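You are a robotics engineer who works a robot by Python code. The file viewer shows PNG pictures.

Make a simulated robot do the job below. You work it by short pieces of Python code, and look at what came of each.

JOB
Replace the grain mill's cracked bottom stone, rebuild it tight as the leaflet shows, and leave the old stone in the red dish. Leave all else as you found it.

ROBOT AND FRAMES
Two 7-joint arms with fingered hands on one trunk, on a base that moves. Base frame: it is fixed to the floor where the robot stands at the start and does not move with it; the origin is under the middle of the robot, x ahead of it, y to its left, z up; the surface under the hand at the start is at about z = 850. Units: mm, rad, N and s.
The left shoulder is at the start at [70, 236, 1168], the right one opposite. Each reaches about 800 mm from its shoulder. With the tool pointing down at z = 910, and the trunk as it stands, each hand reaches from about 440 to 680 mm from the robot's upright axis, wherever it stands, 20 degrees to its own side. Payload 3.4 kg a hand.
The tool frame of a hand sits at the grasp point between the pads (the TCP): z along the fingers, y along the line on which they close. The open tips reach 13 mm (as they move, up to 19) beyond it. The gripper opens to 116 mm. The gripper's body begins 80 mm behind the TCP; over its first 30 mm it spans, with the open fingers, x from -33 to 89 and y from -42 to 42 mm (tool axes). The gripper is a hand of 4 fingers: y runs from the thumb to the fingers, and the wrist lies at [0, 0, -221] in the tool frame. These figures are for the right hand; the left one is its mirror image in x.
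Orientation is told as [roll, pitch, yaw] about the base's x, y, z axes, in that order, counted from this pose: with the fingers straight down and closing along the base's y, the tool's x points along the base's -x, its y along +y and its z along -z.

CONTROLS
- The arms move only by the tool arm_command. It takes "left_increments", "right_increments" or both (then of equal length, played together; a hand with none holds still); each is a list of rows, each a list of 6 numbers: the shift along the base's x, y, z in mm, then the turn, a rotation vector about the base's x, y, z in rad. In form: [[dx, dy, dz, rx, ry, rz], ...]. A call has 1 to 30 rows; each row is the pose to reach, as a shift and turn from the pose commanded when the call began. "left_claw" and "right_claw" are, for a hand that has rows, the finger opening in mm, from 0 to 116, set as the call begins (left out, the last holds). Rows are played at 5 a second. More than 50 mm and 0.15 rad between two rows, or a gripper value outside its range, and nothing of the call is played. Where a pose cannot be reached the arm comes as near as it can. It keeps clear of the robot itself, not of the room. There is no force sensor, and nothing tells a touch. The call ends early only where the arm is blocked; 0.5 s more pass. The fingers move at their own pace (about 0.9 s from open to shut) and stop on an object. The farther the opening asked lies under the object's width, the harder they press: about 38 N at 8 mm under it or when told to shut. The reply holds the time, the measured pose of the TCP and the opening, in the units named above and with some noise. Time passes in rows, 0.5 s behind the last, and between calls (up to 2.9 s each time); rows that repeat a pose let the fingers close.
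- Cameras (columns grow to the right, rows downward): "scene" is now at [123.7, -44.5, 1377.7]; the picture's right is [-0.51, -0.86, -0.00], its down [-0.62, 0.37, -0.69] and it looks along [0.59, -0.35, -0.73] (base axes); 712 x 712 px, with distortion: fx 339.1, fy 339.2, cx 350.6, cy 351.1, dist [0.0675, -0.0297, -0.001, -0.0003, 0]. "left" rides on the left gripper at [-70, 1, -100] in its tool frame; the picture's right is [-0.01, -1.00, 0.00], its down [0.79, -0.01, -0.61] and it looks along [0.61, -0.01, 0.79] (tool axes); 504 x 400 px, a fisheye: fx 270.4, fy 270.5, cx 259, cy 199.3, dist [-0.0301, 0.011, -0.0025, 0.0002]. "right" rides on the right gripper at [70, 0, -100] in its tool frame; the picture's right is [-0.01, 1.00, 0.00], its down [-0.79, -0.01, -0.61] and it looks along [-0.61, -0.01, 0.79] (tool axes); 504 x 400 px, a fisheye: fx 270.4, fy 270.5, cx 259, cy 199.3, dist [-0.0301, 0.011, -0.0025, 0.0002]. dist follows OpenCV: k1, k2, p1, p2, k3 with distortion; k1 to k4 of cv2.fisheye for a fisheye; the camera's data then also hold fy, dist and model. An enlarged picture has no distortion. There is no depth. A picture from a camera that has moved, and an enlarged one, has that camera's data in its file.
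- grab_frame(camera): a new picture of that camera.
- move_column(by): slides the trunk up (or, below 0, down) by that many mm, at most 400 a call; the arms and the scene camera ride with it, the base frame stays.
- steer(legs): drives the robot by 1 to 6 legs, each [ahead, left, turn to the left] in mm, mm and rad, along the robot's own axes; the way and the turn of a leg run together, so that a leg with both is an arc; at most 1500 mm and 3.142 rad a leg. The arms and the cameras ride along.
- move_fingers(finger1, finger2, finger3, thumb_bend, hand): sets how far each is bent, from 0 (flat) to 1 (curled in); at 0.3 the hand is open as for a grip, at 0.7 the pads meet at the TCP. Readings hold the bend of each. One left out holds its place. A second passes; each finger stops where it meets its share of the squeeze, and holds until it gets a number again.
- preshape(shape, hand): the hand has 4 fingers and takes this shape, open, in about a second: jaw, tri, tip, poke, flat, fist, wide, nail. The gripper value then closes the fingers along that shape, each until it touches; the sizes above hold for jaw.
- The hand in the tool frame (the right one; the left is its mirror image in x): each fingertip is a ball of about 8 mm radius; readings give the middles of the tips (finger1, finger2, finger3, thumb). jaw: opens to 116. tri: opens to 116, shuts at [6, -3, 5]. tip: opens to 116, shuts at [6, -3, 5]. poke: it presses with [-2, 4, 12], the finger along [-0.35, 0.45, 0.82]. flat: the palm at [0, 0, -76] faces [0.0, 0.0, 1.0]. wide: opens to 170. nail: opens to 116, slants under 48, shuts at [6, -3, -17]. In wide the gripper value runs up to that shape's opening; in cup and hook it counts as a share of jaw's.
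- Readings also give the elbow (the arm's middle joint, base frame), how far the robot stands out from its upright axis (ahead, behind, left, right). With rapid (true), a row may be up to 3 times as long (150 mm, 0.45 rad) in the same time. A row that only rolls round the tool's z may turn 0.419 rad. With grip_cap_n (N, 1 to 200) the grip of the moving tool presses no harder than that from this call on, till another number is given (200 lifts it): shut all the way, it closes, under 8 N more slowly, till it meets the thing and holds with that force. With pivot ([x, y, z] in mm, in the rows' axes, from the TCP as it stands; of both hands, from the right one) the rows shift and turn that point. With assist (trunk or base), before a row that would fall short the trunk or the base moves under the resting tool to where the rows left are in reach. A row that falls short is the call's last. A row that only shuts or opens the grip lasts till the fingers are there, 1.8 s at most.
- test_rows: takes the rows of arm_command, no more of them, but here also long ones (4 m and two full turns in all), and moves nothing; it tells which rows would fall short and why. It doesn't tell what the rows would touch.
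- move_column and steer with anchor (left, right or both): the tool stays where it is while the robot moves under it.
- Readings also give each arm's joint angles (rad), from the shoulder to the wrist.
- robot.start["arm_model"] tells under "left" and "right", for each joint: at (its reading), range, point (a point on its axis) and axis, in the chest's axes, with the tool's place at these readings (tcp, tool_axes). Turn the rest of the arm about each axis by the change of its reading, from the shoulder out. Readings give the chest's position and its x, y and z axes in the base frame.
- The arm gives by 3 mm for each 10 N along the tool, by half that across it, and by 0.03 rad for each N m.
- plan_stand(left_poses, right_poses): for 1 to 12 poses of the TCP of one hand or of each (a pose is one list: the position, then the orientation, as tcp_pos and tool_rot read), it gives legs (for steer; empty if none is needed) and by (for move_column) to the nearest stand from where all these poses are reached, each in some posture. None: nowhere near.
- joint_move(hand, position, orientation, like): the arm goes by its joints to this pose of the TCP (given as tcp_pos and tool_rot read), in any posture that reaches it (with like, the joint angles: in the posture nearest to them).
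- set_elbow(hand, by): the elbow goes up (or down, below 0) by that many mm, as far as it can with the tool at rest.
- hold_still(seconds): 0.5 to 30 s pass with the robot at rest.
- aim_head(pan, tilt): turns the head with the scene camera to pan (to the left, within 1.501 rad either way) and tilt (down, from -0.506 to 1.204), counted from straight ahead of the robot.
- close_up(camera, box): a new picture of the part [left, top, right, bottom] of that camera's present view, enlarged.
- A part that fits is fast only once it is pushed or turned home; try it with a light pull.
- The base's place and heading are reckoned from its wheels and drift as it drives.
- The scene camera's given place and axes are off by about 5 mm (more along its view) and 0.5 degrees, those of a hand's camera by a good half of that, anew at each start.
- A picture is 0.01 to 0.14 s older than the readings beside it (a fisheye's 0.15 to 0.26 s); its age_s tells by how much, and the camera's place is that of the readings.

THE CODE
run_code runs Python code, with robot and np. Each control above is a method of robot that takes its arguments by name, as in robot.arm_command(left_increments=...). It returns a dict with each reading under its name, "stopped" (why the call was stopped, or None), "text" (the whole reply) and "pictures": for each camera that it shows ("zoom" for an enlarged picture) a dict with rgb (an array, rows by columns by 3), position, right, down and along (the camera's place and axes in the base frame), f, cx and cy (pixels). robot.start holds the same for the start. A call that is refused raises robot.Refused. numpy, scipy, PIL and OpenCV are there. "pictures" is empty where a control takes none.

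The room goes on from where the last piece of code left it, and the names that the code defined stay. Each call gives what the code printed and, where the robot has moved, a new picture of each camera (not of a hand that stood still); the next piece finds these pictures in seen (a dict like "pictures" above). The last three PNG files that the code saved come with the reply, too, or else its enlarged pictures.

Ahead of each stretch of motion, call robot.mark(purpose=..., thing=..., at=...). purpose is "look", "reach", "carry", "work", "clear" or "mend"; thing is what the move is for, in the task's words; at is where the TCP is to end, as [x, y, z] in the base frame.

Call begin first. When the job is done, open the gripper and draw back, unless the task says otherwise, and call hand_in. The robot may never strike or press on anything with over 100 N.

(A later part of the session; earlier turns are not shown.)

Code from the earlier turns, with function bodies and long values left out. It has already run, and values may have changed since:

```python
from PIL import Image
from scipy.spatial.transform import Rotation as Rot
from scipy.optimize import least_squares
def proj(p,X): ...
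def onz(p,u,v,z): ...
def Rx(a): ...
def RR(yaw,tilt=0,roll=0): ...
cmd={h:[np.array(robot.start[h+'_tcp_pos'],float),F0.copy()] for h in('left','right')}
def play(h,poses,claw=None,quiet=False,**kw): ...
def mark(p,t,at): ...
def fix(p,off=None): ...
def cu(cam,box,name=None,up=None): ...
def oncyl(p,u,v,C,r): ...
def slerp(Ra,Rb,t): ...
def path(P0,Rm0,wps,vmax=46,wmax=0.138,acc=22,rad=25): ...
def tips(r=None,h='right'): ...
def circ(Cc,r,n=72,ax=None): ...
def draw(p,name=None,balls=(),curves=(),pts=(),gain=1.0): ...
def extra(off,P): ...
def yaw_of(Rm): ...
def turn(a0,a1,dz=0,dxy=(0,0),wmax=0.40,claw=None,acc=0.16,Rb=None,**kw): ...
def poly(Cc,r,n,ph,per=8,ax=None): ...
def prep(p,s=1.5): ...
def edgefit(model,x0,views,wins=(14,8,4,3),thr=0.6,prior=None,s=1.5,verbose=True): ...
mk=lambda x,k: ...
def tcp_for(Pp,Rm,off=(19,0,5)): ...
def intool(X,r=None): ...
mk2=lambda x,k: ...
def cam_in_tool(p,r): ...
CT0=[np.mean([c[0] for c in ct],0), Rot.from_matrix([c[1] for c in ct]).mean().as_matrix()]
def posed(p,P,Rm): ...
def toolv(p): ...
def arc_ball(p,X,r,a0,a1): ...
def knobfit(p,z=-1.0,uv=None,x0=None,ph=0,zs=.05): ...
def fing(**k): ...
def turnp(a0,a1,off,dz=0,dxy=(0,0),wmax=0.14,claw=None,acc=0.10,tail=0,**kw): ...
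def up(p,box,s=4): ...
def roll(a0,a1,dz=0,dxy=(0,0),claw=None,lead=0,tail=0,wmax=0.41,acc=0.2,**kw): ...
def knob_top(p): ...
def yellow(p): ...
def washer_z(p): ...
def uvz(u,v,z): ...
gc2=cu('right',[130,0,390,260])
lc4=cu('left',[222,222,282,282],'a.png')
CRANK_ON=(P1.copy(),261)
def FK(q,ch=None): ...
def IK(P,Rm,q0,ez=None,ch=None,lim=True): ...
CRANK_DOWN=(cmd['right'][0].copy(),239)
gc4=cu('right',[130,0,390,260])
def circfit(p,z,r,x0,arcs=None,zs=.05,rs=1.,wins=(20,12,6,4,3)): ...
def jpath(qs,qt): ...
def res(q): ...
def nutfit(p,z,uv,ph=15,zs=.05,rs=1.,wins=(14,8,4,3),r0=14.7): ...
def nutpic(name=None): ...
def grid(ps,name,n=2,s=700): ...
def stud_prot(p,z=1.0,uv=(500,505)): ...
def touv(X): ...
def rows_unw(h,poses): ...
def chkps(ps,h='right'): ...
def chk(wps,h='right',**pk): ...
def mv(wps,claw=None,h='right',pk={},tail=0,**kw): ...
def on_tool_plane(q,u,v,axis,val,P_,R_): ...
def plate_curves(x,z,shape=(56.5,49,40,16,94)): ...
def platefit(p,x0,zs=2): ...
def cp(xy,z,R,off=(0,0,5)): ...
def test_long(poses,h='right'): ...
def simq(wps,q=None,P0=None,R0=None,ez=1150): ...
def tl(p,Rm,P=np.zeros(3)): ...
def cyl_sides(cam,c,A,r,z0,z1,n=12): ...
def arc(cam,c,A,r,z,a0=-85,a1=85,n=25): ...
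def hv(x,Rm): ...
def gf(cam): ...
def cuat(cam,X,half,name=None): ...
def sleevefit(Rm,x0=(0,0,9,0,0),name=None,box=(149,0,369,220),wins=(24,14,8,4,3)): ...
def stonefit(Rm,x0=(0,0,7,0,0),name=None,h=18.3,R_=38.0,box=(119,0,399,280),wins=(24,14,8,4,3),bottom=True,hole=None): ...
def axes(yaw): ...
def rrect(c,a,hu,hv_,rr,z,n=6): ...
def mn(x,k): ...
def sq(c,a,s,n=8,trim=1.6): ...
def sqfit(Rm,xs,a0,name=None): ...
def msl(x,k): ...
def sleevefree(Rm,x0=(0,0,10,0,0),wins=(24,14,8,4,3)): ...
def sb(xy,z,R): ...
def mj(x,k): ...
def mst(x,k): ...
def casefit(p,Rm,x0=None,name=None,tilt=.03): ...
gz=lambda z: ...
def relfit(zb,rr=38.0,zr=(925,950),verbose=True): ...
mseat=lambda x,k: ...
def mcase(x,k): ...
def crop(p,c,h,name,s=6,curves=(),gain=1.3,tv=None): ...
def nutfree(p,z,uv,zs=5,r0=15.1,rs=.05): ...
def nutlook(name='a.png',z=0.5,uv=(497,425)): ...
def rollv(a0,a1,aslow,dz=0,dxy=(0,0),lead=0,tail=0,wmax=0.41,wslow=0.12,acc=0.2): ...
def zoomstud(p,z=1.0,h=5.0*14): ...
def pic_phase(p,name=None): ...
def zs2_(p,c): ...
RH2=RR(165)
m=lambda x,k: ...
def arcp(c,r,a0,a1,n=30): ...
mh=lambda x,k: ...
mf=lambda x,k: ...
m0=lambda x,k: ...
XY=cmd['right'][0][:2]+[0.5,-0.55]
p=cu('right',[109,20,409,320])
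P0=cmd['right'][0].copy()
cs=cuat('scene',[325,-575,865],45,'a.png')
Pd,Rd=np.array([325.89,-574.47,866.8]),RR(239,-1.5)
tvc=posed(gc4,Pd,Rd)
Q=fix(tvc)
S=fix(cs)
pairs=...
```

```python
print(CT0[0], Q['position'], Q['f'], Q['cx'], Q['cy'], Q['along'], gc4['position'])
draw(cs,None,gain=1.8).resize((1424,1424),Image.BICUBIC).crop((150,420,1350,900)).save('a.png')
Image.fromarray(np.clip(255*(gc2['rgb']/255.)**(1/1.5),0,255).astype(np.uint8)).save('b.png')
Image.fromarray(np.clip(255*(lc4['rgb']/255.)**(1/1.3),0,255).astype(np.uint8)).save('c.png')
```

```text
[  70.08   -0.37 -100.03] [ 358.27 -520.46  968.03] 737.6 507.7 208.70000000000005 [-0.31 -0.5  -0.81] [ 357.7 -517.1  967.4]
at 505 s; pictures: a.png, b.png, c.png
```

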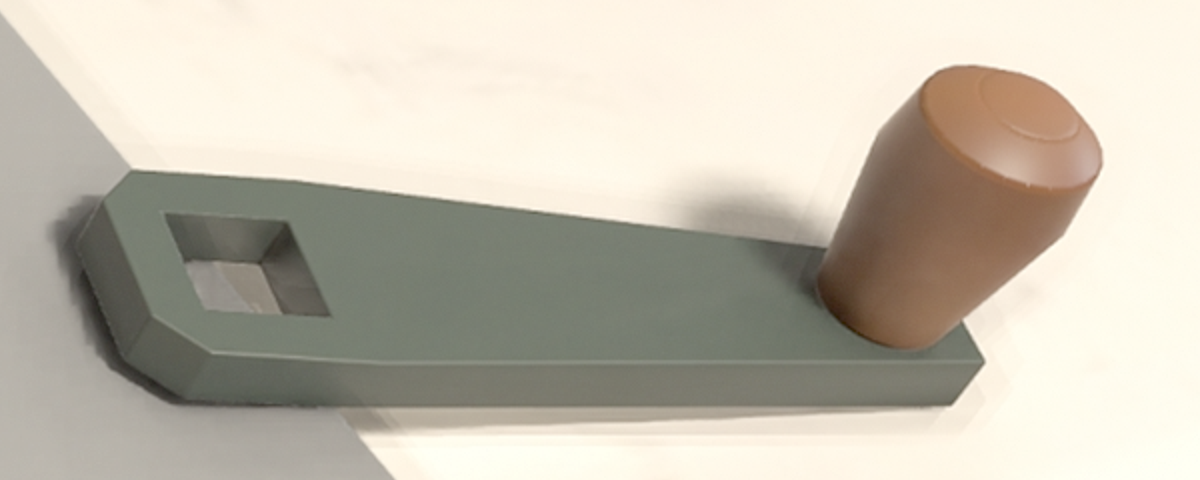

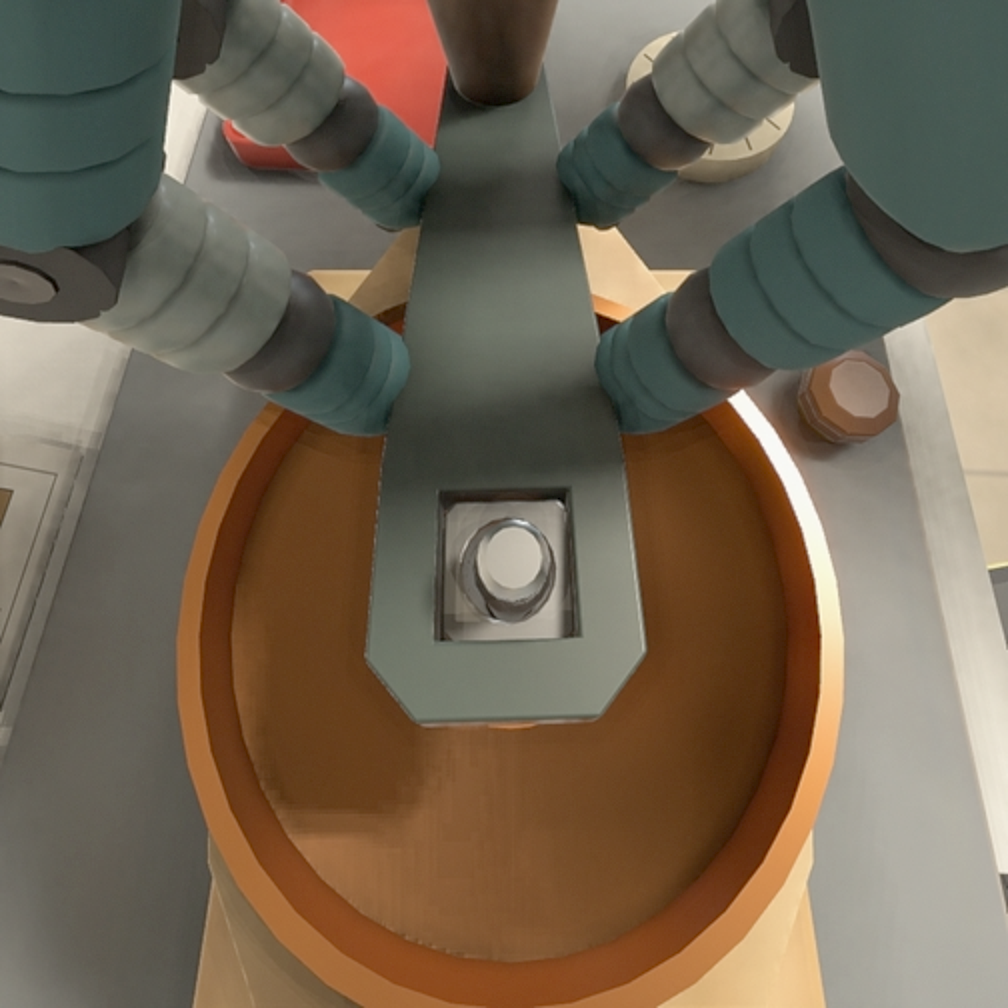

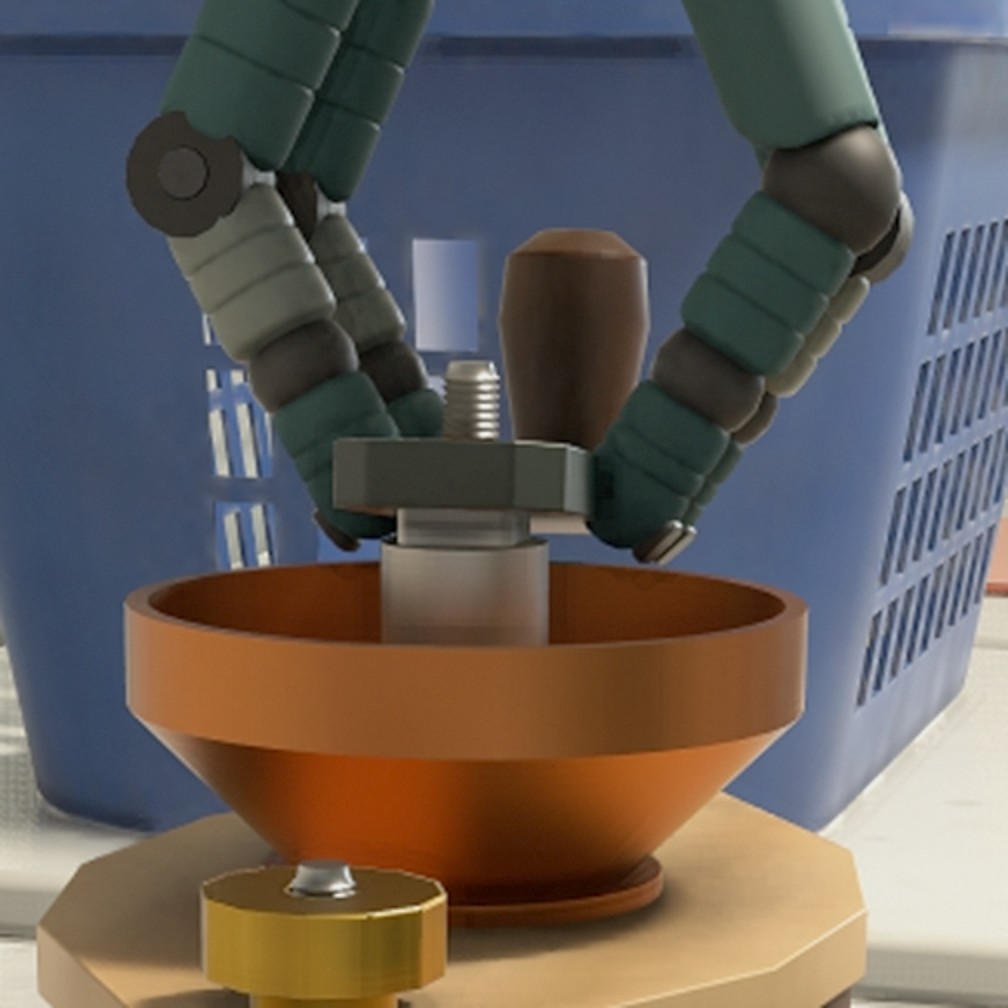

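```python
def cpts(s):
    a,b,c,w,h,Lt,wt,th=s
    return dict(El=(a,b,0),Er=(a,-b,0),Cl=(c,w,0),Cr=(c,-w,0),Hnl=(h,h,0),Hnr=(h,-h,0),Hfl=(-h,h,0),Hfr=(-h,-h,0),Tl=(-Lt,wt,0),Tr=(-Lt,-wt,0),Trb=(-Lt,-wt,th),Crb=(c,-w,th),Erb=(a,-b,th))
# crank frame = like the tool frame: x to the hub end, y left in the upright picture, z down
sc={k:((u+150)/2-.5,(v+420)/2-.5) for k,(u,v) in dict(Cl=(132,171),El=(105,196),Er=(152,316),Cr=(212,353),Hnl=(163,212),Hfl=(287,222),Hfr=(331,317),Hnr=(203,310),Tr=(984,361),Trb=(952,404),Crb=(183,398),Erb=(124,361)).items()}
h4=dict(El=(408,720),Er=(595,716),Cl=(358,653),Cr=(645,649),Hnl=(428,641),Hnr=(580,637),Hfl=(435,492),Hfr=(568,489),Tr=(543,83))
T4=fix(toolv(gc4)); S=fix(cs); Rb=RR(239)
def res(x):
    P=cpts(x[:8]); R1=Rot.from_rotvec(x[11:14]).as_matrix()@Rb; R2=Rot.from_rotvec(x[17:20]).as_matrix()
    r=[proj(S,x[8:11]+R1@np.array(P[k]))[0]-sc[k] for k in sc]+[(proj(T4,x[14:17]+R2@np.array(P[k]))[0]-h4[k])/1.5 for k in h4]
    return np.r_[np.concatenate(r),(x[10]-868)/.3]
x0=np.r_[16,10,10,16,8.4,100,11,8, 348,-540,868,0,0,0, 43,0,0,0,0,0]
sol=least_squares(res,x0); x=sol.x; print('shape',x[:8],'rms',np.sqrt(np.mean(sol.fun**2)))
R1=Rot.from_rotvec(x[11:14]).as_matrix()@Rb; print('scene hub',x[8:11],'x axis',R1[:,0],'y axis',R1[:,1],'slope',np.degrees(np.arcsin(R1[2,0])),'az',np.degrees(np.arctan2(R1[1,0],R1[0,0])))
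R2=Rot.from_rotvec(x[17:20]).as_matrix(); print('tool hub',x[14:17],np.degrees(x[17:20])); W=Rd@R2; print('base',Pd+Rd@x[14:17],W[:,0],W[:,1],'slope',np.degrees(np.arcsin(W[2,0])))
CSH=x[:8].copy()
print('mat edge',[onz(S,u,v,860).round(1) for u,v in [(0,127),(248,418),(348,542)]])
```

```text
shape [15.75  9.87  9.7  15.78  8.43 95.76  8.82  8.65] rms 0.6494369544735105
scene hub [ 348.32 -540.1   868.  ] x axis [0.51 0.86 0.1 ] y axis [ 0.86 -0.51 -0.03] slope 5.650516182632084 az 59.33009128335661
tool hub [45.45 -0.19 -4.19] [ 2.08  7.3  -0.21]
base [ 349.07 -535.52  872.18] [0.51 0.85 0.15] [ 0.86 -0.51 -0.04] slope 8.798044319453533
mat edge [array([ 435.2, -561.7,  860. ]), array([ 327.4, -539. ,  860. ]), array([ 288.1, -529.3,  860. ])]
at 505 s; pictures: none, as the robot has not moved
```

```python
P0=cmd['right'][0].copy()
mark('clear','hopper',[486,-290,1084])
w=[((P0[0],P0[1],1074),RH2,36,12),((486,-290,1084),RR(174),46)]
ps=path(P0,cmd['right'][1],w)
r=play('right',[(P0,RH2)]*1+ps,claw=106)
RC=RR(239.2); CT=np.array([325.89,-574.47])+np.array([0.0,0])
mark('reach','crank',[CT[0],CT[1],865.5])
w=[((390,-490,1040),RR(215),46,60),((CT[0]+3,CT[1]+5,940),RR(237),46,25),((CT[0],CT[1],890),RC,30)]
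print(chk(w))
r=mv(w,claw=41,tail=1); print(r['right_fingertips'])
pc=cu('right',[139,0,379,240]); draw(pc,'a.png',gain=1.4)
cuat('left',[496,-257,1000],25,'b.png'); cuat('scene',[325,-575,875],45,'c.png')
```

```text
right t=507.8 cmd [ 486. -290. 1084.] err [ 0.7 -0.6  1. ] rot err mrad [7. 2. 2.] w 108.2 bend [0.33, 0.33, 0.34, 0.33] j7 -0.803 stopped None
every row is in reach
right t=510.9 cmd [ 325.89 -574.47  890.  ] err [-3.79 -1.63  0.7 ] rot err mrad [-0. -2. -2.] w 41.1 bend [0.56, 0.56, 0.56, 0.56] j7 -2.735 stopped None
[[18.6, 28.2, 3.7], [-18.8, 27.8, 4.4], [-19.2, -29.0, 5.0], [19.5, -28.9, 3.9]]
at 511 s; pictures: scene, right, a.png, b.png, c.png
```

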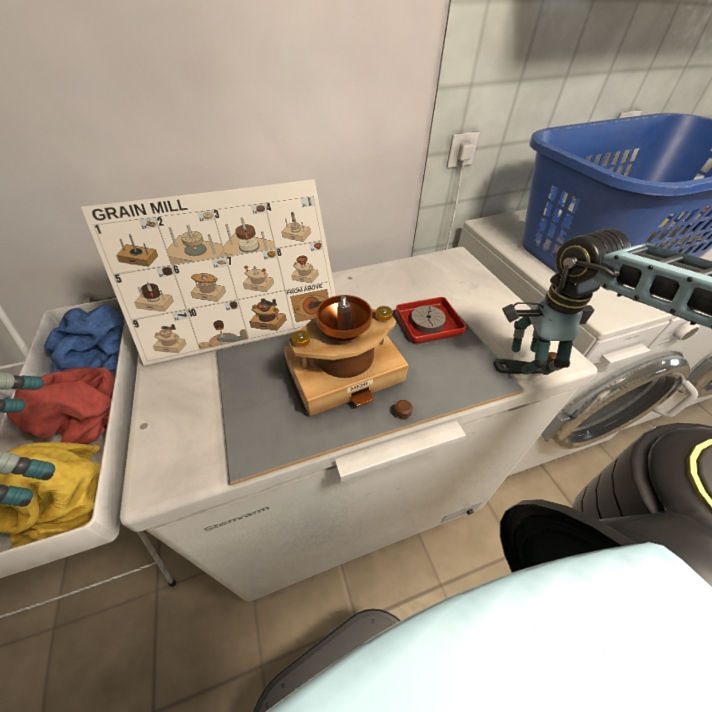

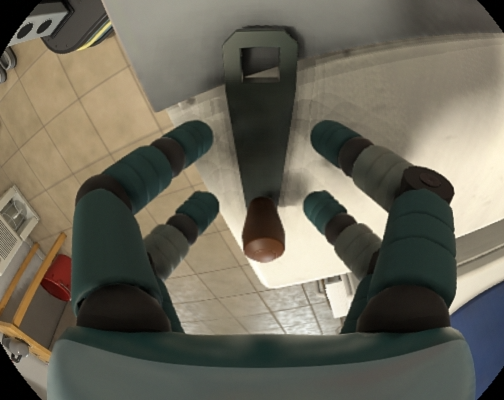

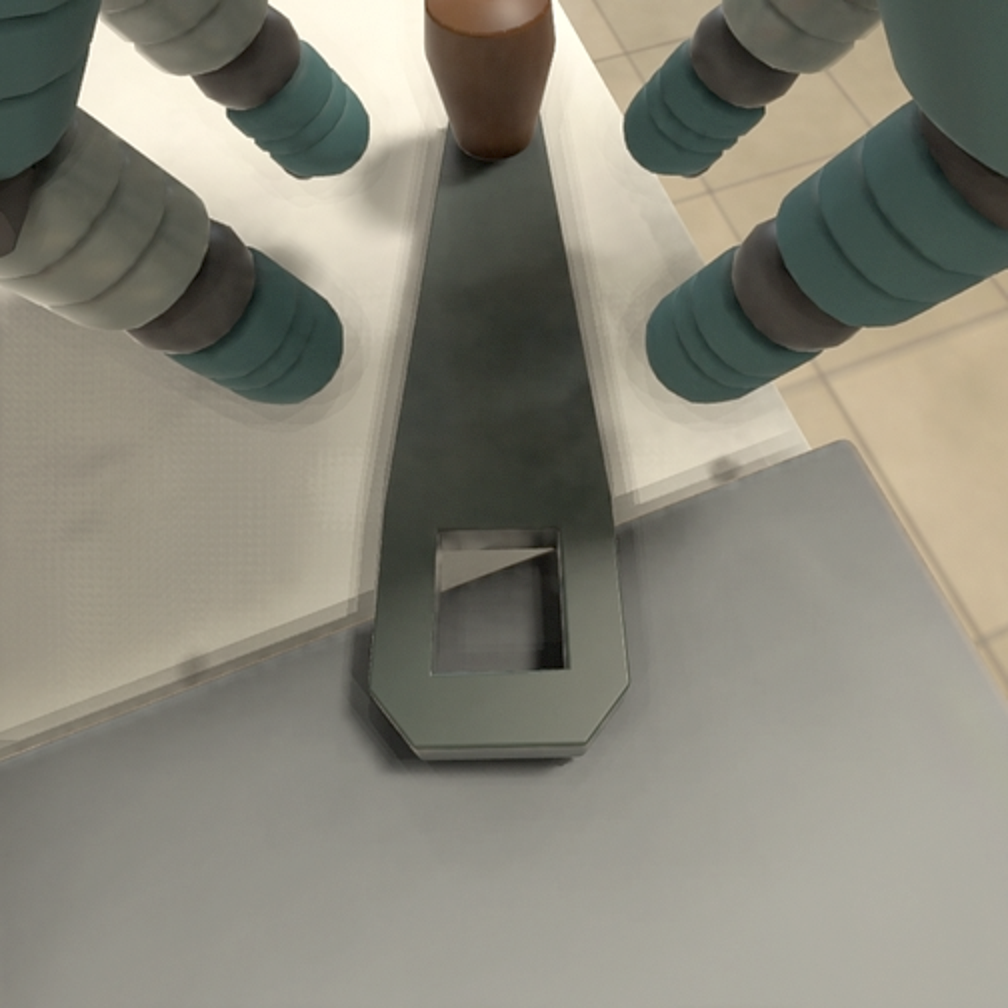

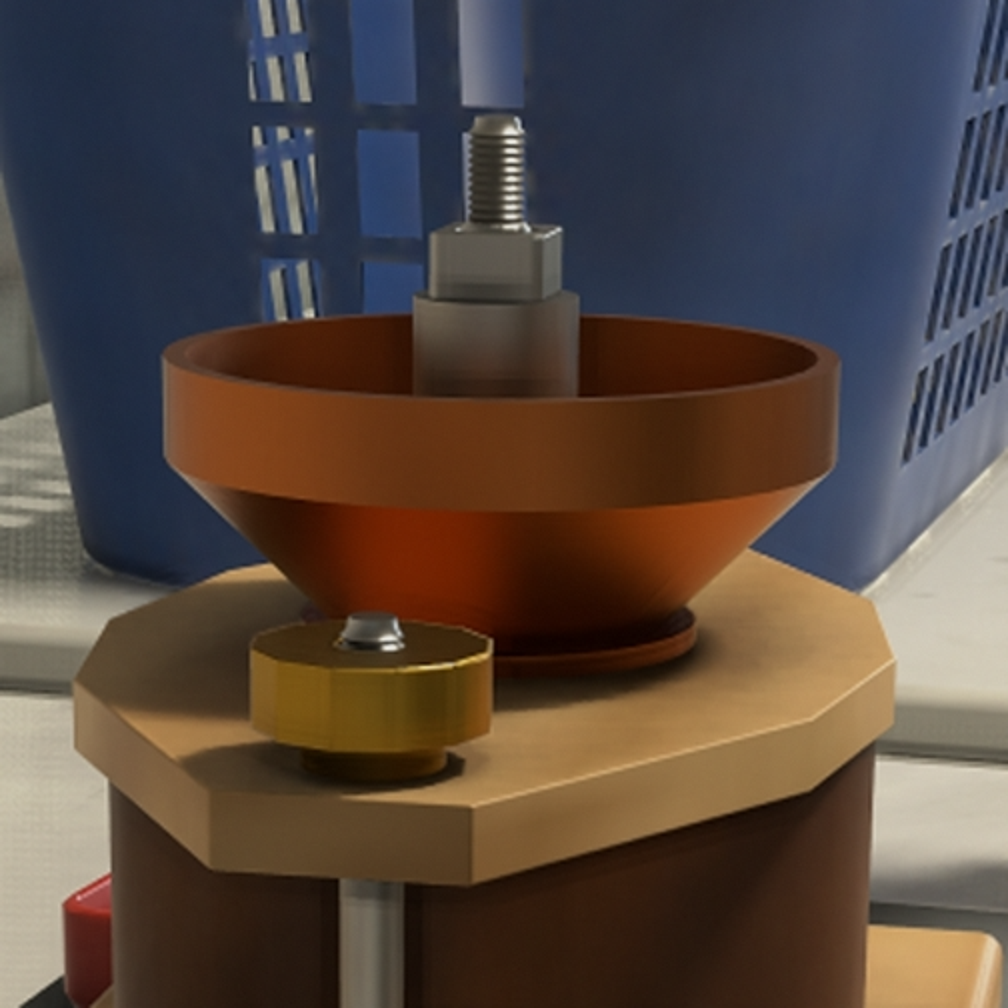

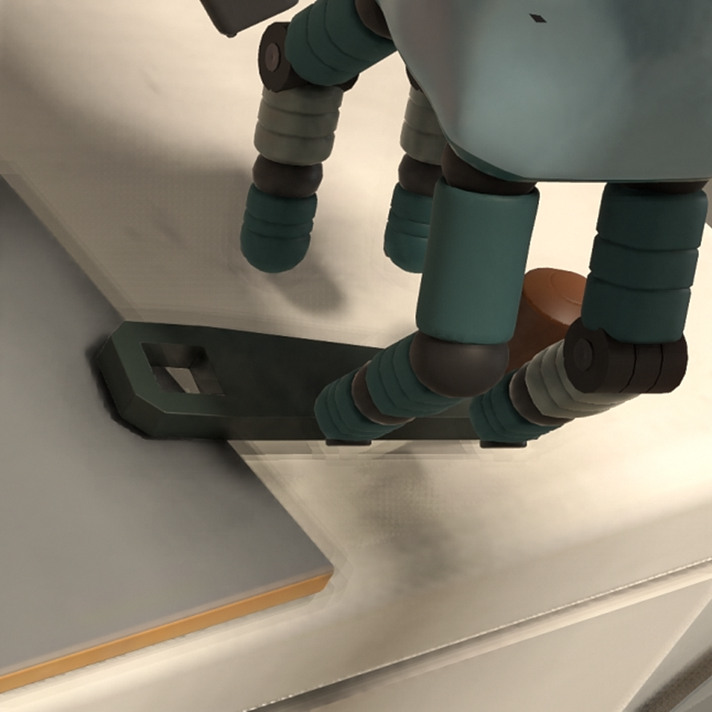

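```python
def crank_curves(x,far=-60,hole=True):
    a,b,c,w,h,Lt,wt,th=CSH; t=9.
    wf=w+(wt-w)*((-far-t)/(Lt-t))
    segs=[((a,b),(a,-b)),((a,b),(c,w)),((a,-b),(c,-w)),((c,w),(-t,w)),((c,-w),(-t,-w)),((-t,w),(far,wf)),((-t,-w),(far,-wf))]
    if hole: segs+=[((h,h),(h,-h)),((-h,h),(-h,-h)),((h,h),(-h,h)),((h,-h),(-h,-h))]
    R=Rot.from_rotvec(np.radians(x[3:6])).as_matrix(); out=[]
    for p0,p1 in segs:
        p0,p1=np.array(p0),np.array(p1); n=max(5,int(np.linalg.norm(p1-p0)/2)); q=p0+(p1-p0)*np.linspace(.1,.9,n)[:,None]
        out.append(np.c_[q,np.zeros(n)]@R.T+x[:3])
    return out
def crankfit(p,x0,prior=(4,3,4,.7,.7,2),far=-70,wins=(14,8,5,3)):
    tv=toolv(p); m=lambda x,k:crank_curves(x,far)
    x=edgefit(m,x0,[tv],prior=list(prior),wins=wins); return x,draw(tv,curves=m(x,0),gain=1.4)
tv=fix(toolv(pc)); c0=onz(tv,500,597,22); print(c0)
x,im=crankfit(pc,[c0[0],c0[1],22,1.8,6,0]); im.save('a.png')
print('mat edge',[onz(tv,u,v,x[2]+8.7).round(1) for u,v in [(200,672),(620,522),(845,440)]])
```

```text
[47.04 -0.7  22.  ]
fit [47.17 -0.45 18.7   1.42  5.46 -0.49] n [116] inl 0.92
mat edge [array([54.8, 38.7, 27.4]), array([ 36.6, -18.2,  27.4]), array([ 24.9, -54.2,  27.4])]
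at 511 s; pictures: a.png
```

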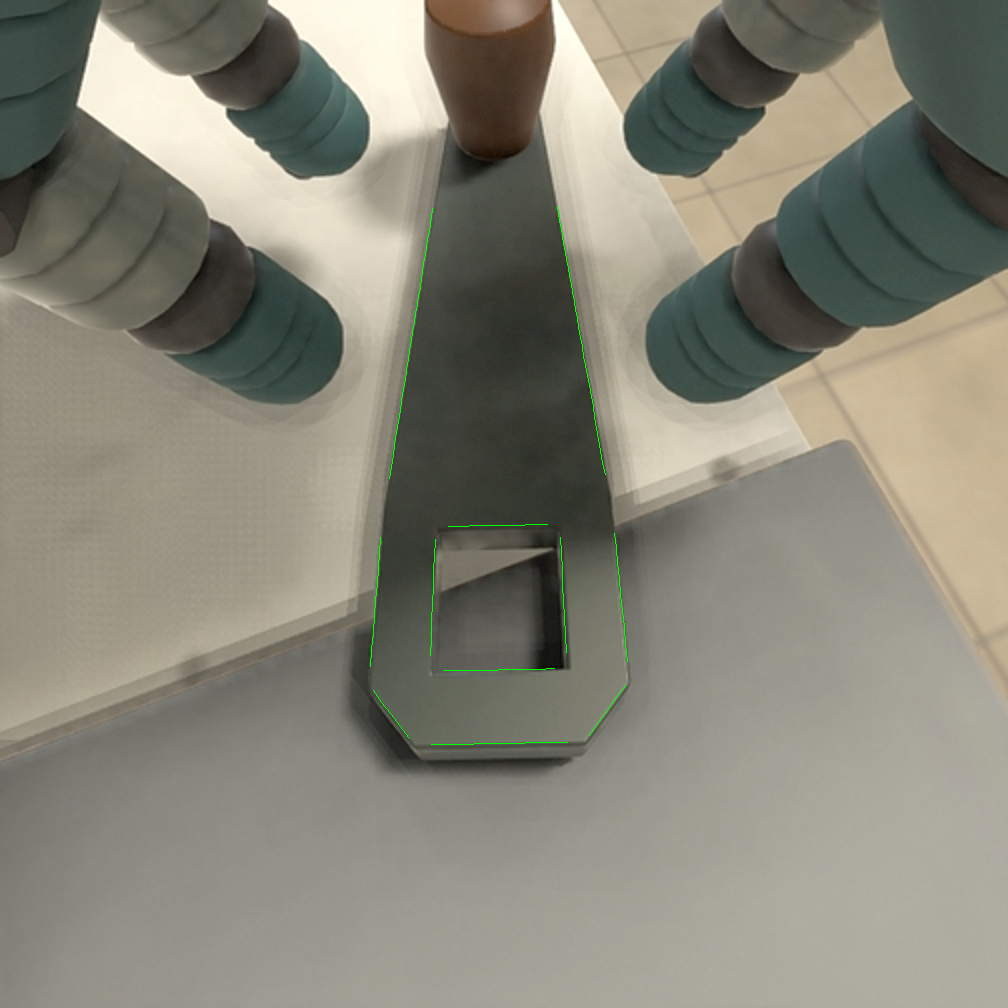

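```python
T=cmd['right'][0]+RC@np.array([2.0,-0.1,0]); T[2]=866.6
r=mv([((T[0],T[1],T[2]),RC,12)])
r=play('right',[(T,RC)]*3,claw=12,grip_cap_n=24); print(r['right_fingertips'])
pc=cu('right',[139,0,379,240]); x,im=crankfit(pc,[45,-0.4,-4.5,1.4,5.5,-0.4],far=-18); im.save('a.png')
cuat('scene',[325,-575,870],40,'c.png')
```

```text
right t=512.5 cmd [ 326.83 -572.7   866.6 ] err [-0.83 -1.5  -1.2 ] rot err mrad [-0. -2. -2.] w 41.1 bend [0.56, 0.56, 0.56, 0.56] j7 -2.723 stopped None
right t=513.7 cmd [ 326.83 -572.7   866.6 ] err [ 0.67  0.7  -0.9 ] rot err mrad [-0. -2. -2.] w 26.5 bend [0.62, 0.64, 0.64, 0.61] j7 -2.723 stopped None
[[19.0, 20.3, 3.5], [-19.6, 16.5, 4.5], [-20.0, -16.4, 3.4], [19.4, -19.6, 3.0]]
fit [ 46.02   1.05  -4.69  14.46 -22.47   1.04] n [56] inl 0.66
at 514 s; pictures: scene, right, a.png, c.png
```

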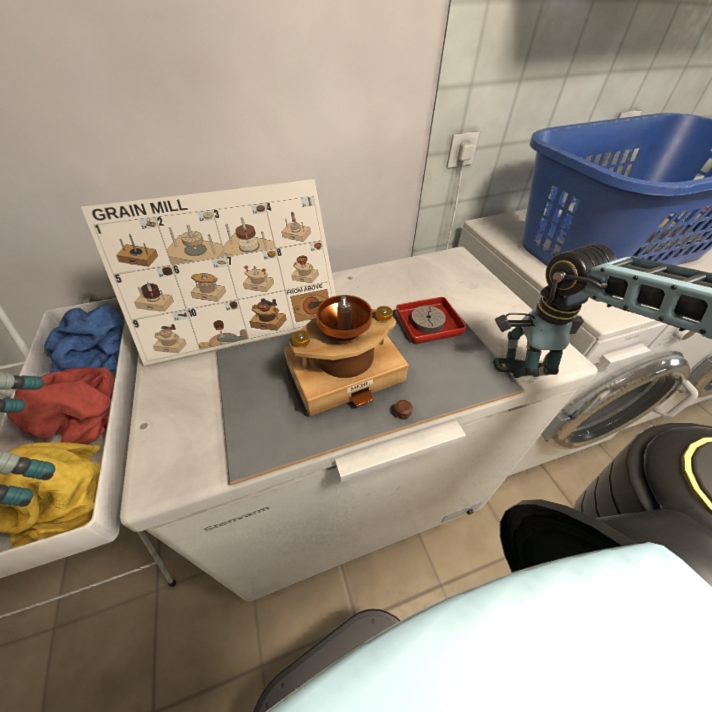

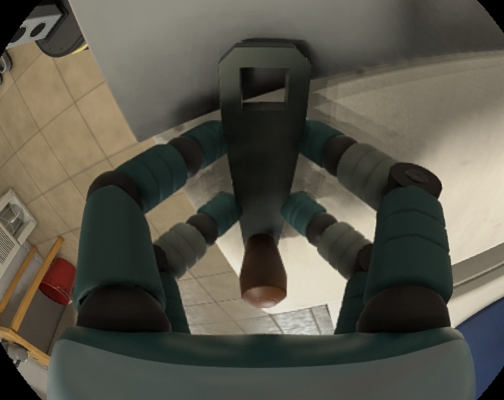

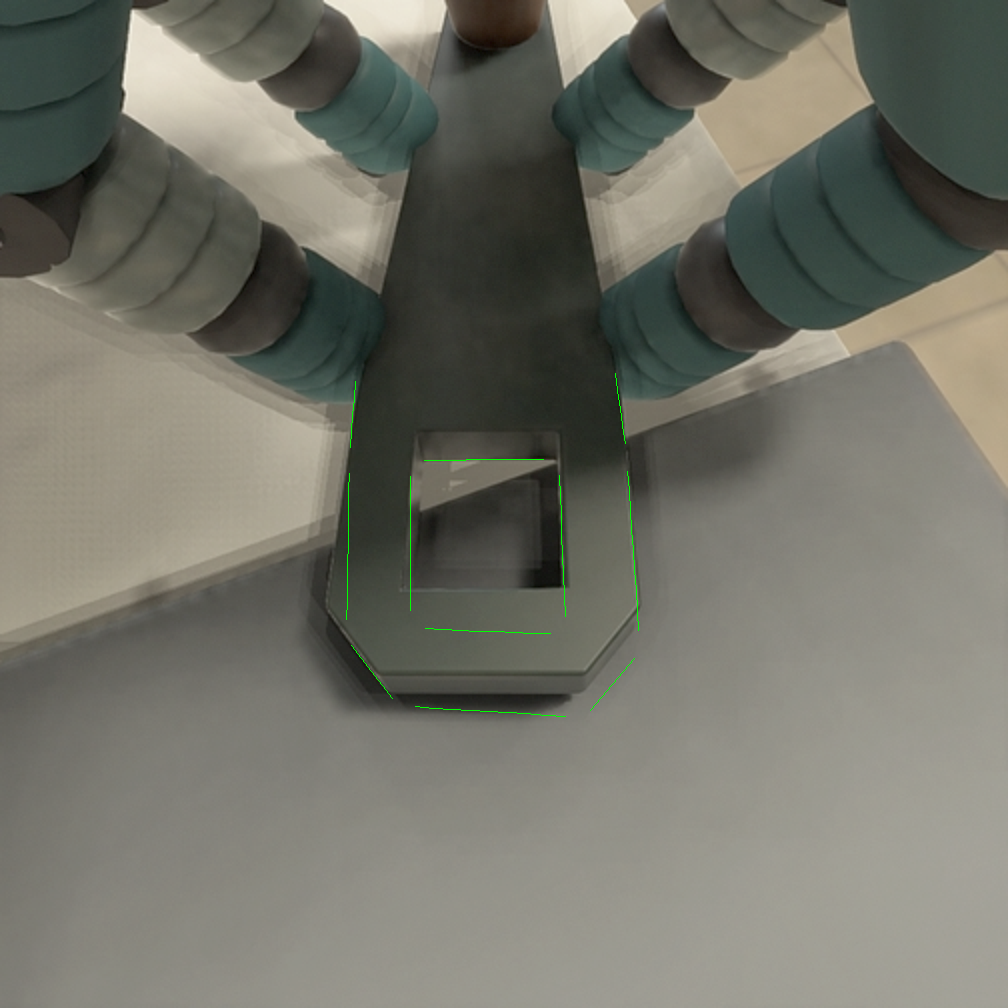

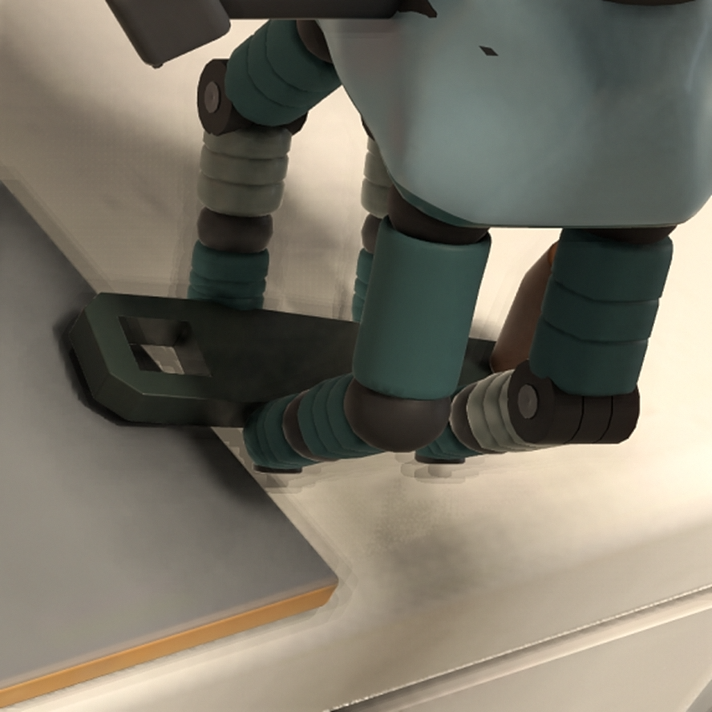

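```python
def crankfit2(p,uv,z,ry,rx=1.4,name=None,pr=(3,3,3,.3,.3,2)):
    tv=toolv(p); c0=onz(fix(tv),*uv,z)
    def m(x,k):
        cs_=crank_curves(x,-70); out=[]
        for c in cs_:
            keep=(np.abs(np.abs(c[:,0])-19)>9)|(np.abs(c[:,1])<9)
            out.append(c)
        return out
    x=edgefit(m,[c0[0],c0[1],z,rx,ry,0],[tv],prior=list(pr),wins=(10,6,4,3))
    im=draw(tv,name,curves=m(x,0),gain=1.4); return x
x=crankfit2(pc,(487,507),-6,5.6,name='a.png')
mark('carry','crank',[490,-298,1040])
P0=cmd['right'][0].copy()
r=mv([((P0[0],P0[1],P0[2]+30),RC,12)],tail=1); print(r['right_fingertips'])
pc2=cu('right',[139,0,379,240]); x2=crankfit2(pc2,(487,507),-6,5.6,name='b.png')
cs2=cuat('scene',[325,-575,900],45,'c.png')
```

```text
fit [42.13  1.04 -5.78  1.42  5.19  0.89] n [114] inl 0.82
right t=515.0 cmd [ 326.83 -572.7   896.6 ] err [0.07 0.3  0.6 ] rot err mrad [-0. -2. -2.] w 26.5 bend [0.62, 0.64, 0.64, 0.61] j7 -2.721 stopped None
[[19.0, 20.3, 3.5], [-19.6, 16.5, 4.5], [-20.0, -16.4, 3.4], [19.4, -19.6, 3.0]]
fit [42.49  1.15 -6.08  3.94  5.09  0.79] n [119] inl 0.76
at 515 s; pictures: scene, right, a.png, b.png, c.png
```

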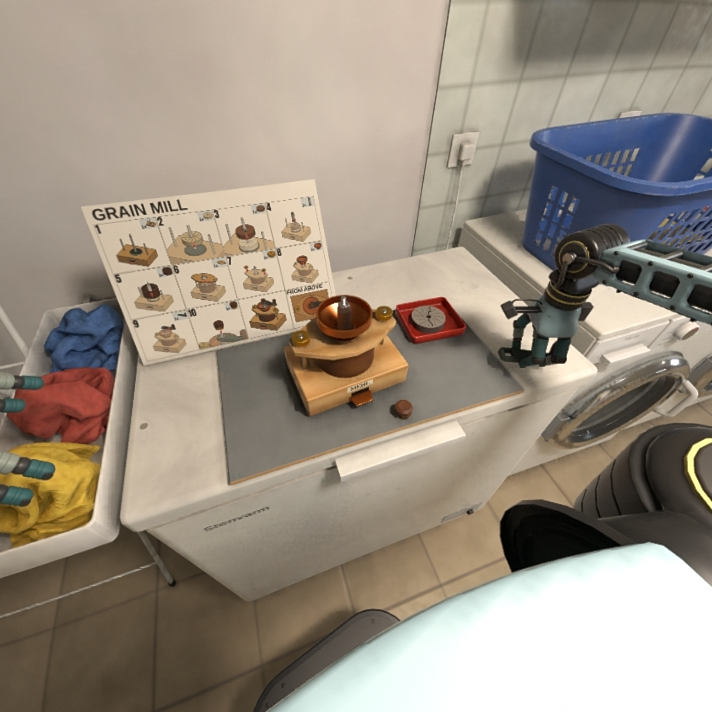

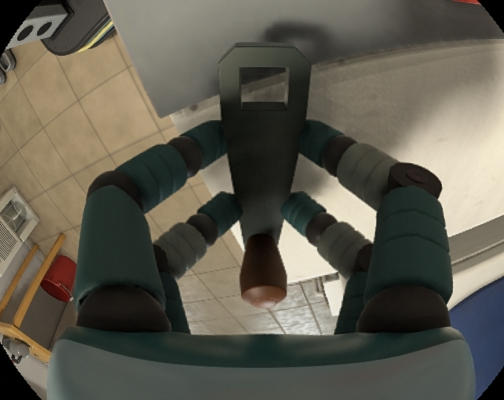

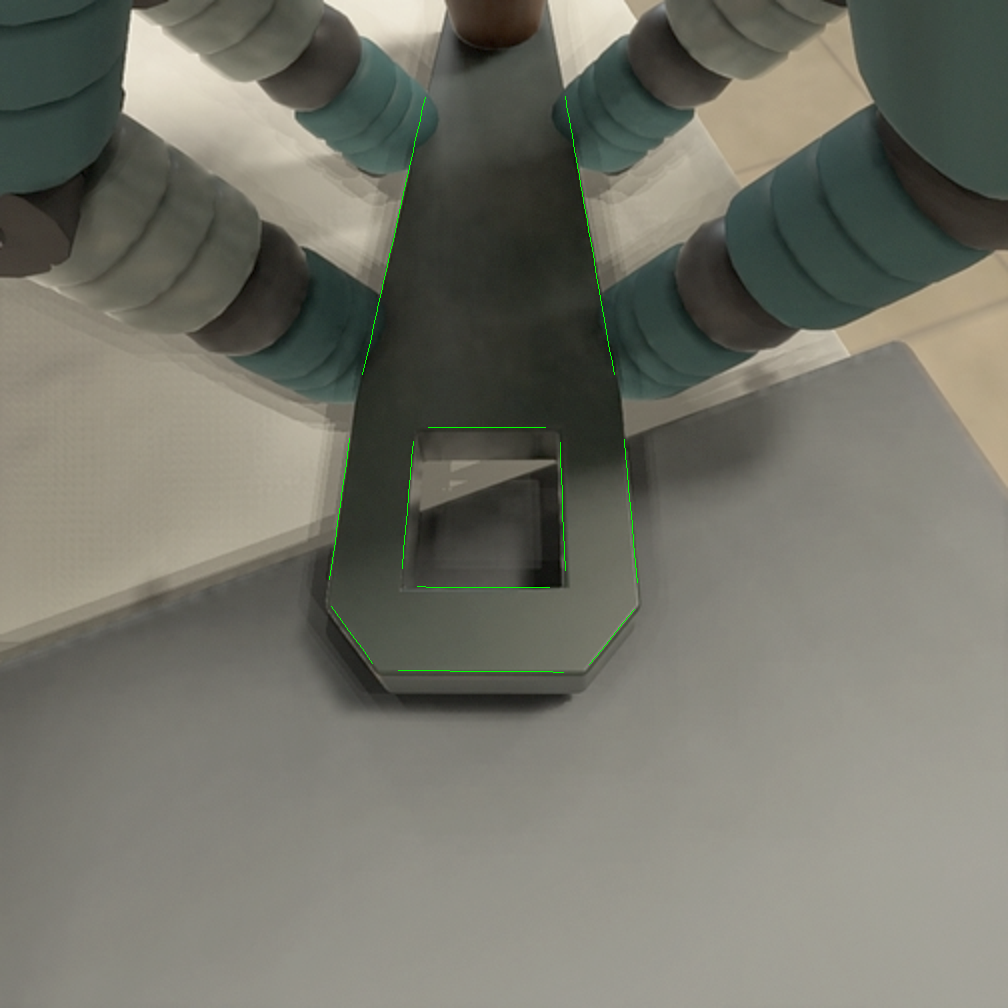

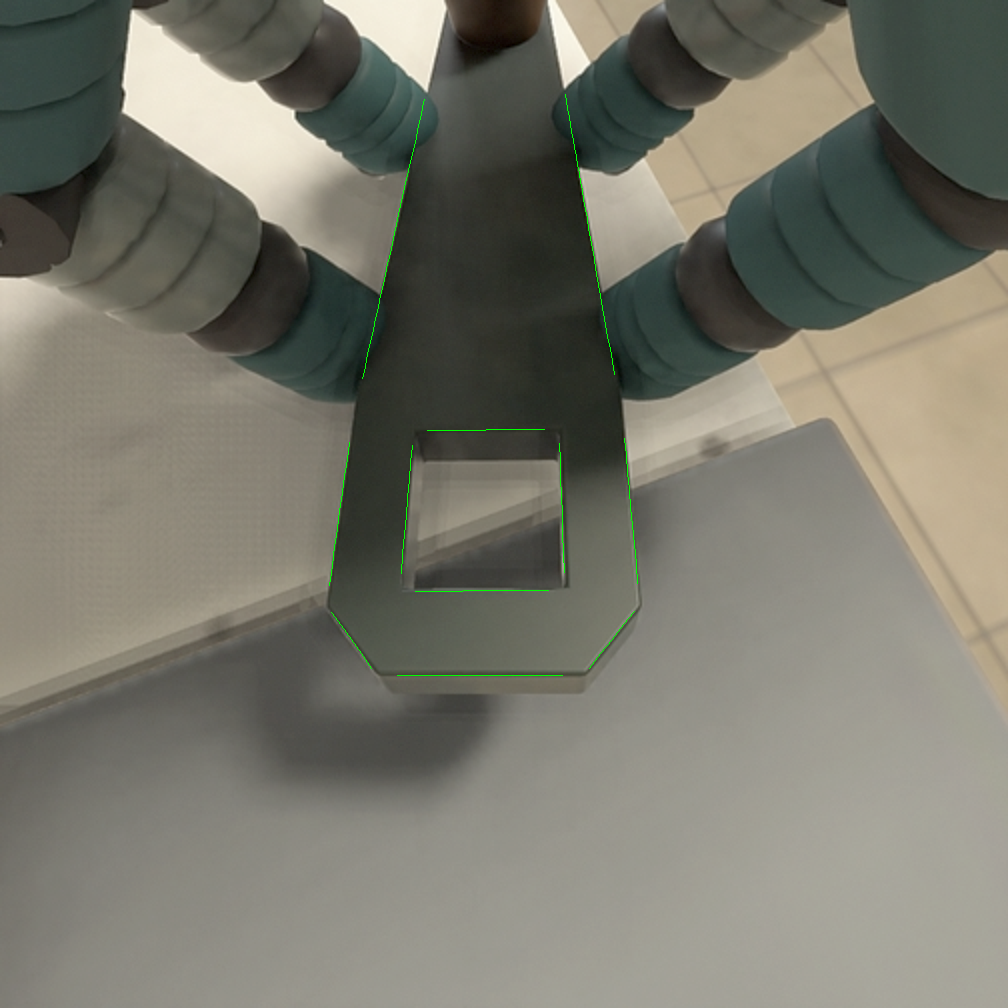

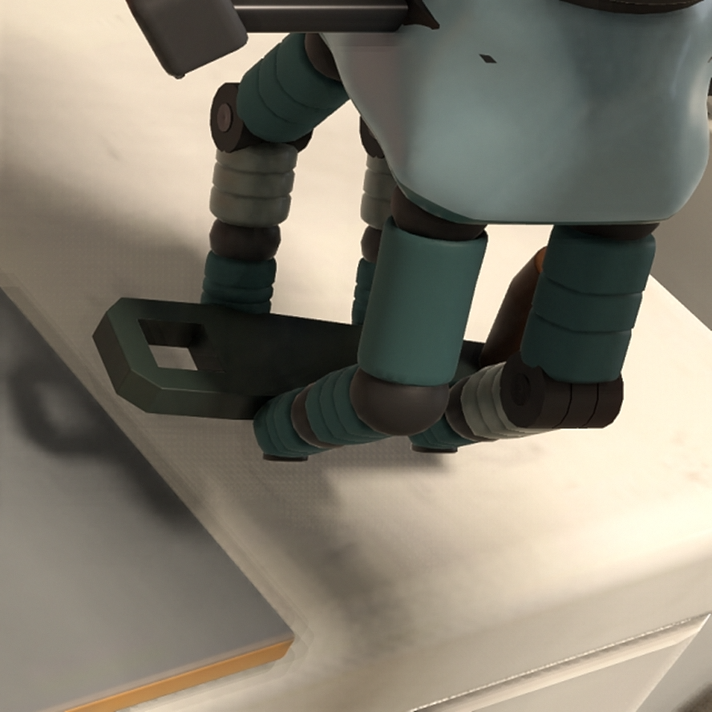

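```python
HUB=np.array([42.0,1.05,-4.5]); Rin=Rot.from_rotvec(np.radians([1.5,5.7,0.85])).as_matrix()
def crank_pose(xy,ztop,az=261.5,tilt=0,roll_=0):
    R=RR(az,tilt,roll_)@Rin.T; return np.array([xy[0],xy[1],ztop])-R@HUB,R
A0=np.array([496.3,-256.8])
P1,RCK=crank_pose(A0,1076); P2,_=crank_pose(A0,1052)
print(P1,P2)
w=[((345,-535,1030),slerp(RC,RCK,.25),46,60),((P1[0]-22,P1[1]-45,1080),slerp(RC,RCK,.9),46,35),(P1,RCK,30,5),(P2,RCK,10)]
print(chk(w))
r=mv(w,tail=1); print(r['right_fingertips'])
pc=cu('right',[199,20,329,150],'a.png')
pl_=cuat('left',[496,-257,1045],17,'b.png'); ps_=cuat('scene',[494,-270,1045],30,'c.png')
```

```text
[ 489.7  -298.53 1075.68] [ 489.7  -298.53 1051.68]
every row is in reach
right t=518.7 cmd [ 489.7  -298.53 1051.68] err [0.5  0.13 0.32] rot err mrad [ 4.  0. -4.] w 26.5 bend [0.62, 0.64, 0.64, 0.61] j7 -2.309 stopped None
[[19.0, 20.3, 3.5], [-19.6, 16.5, 4.5], [-20.0, -16.4, 3.4], [19.4, -19.6, 3.0]]
at 519 s; pictures: scene, right, a.png, b.png, c.png
```

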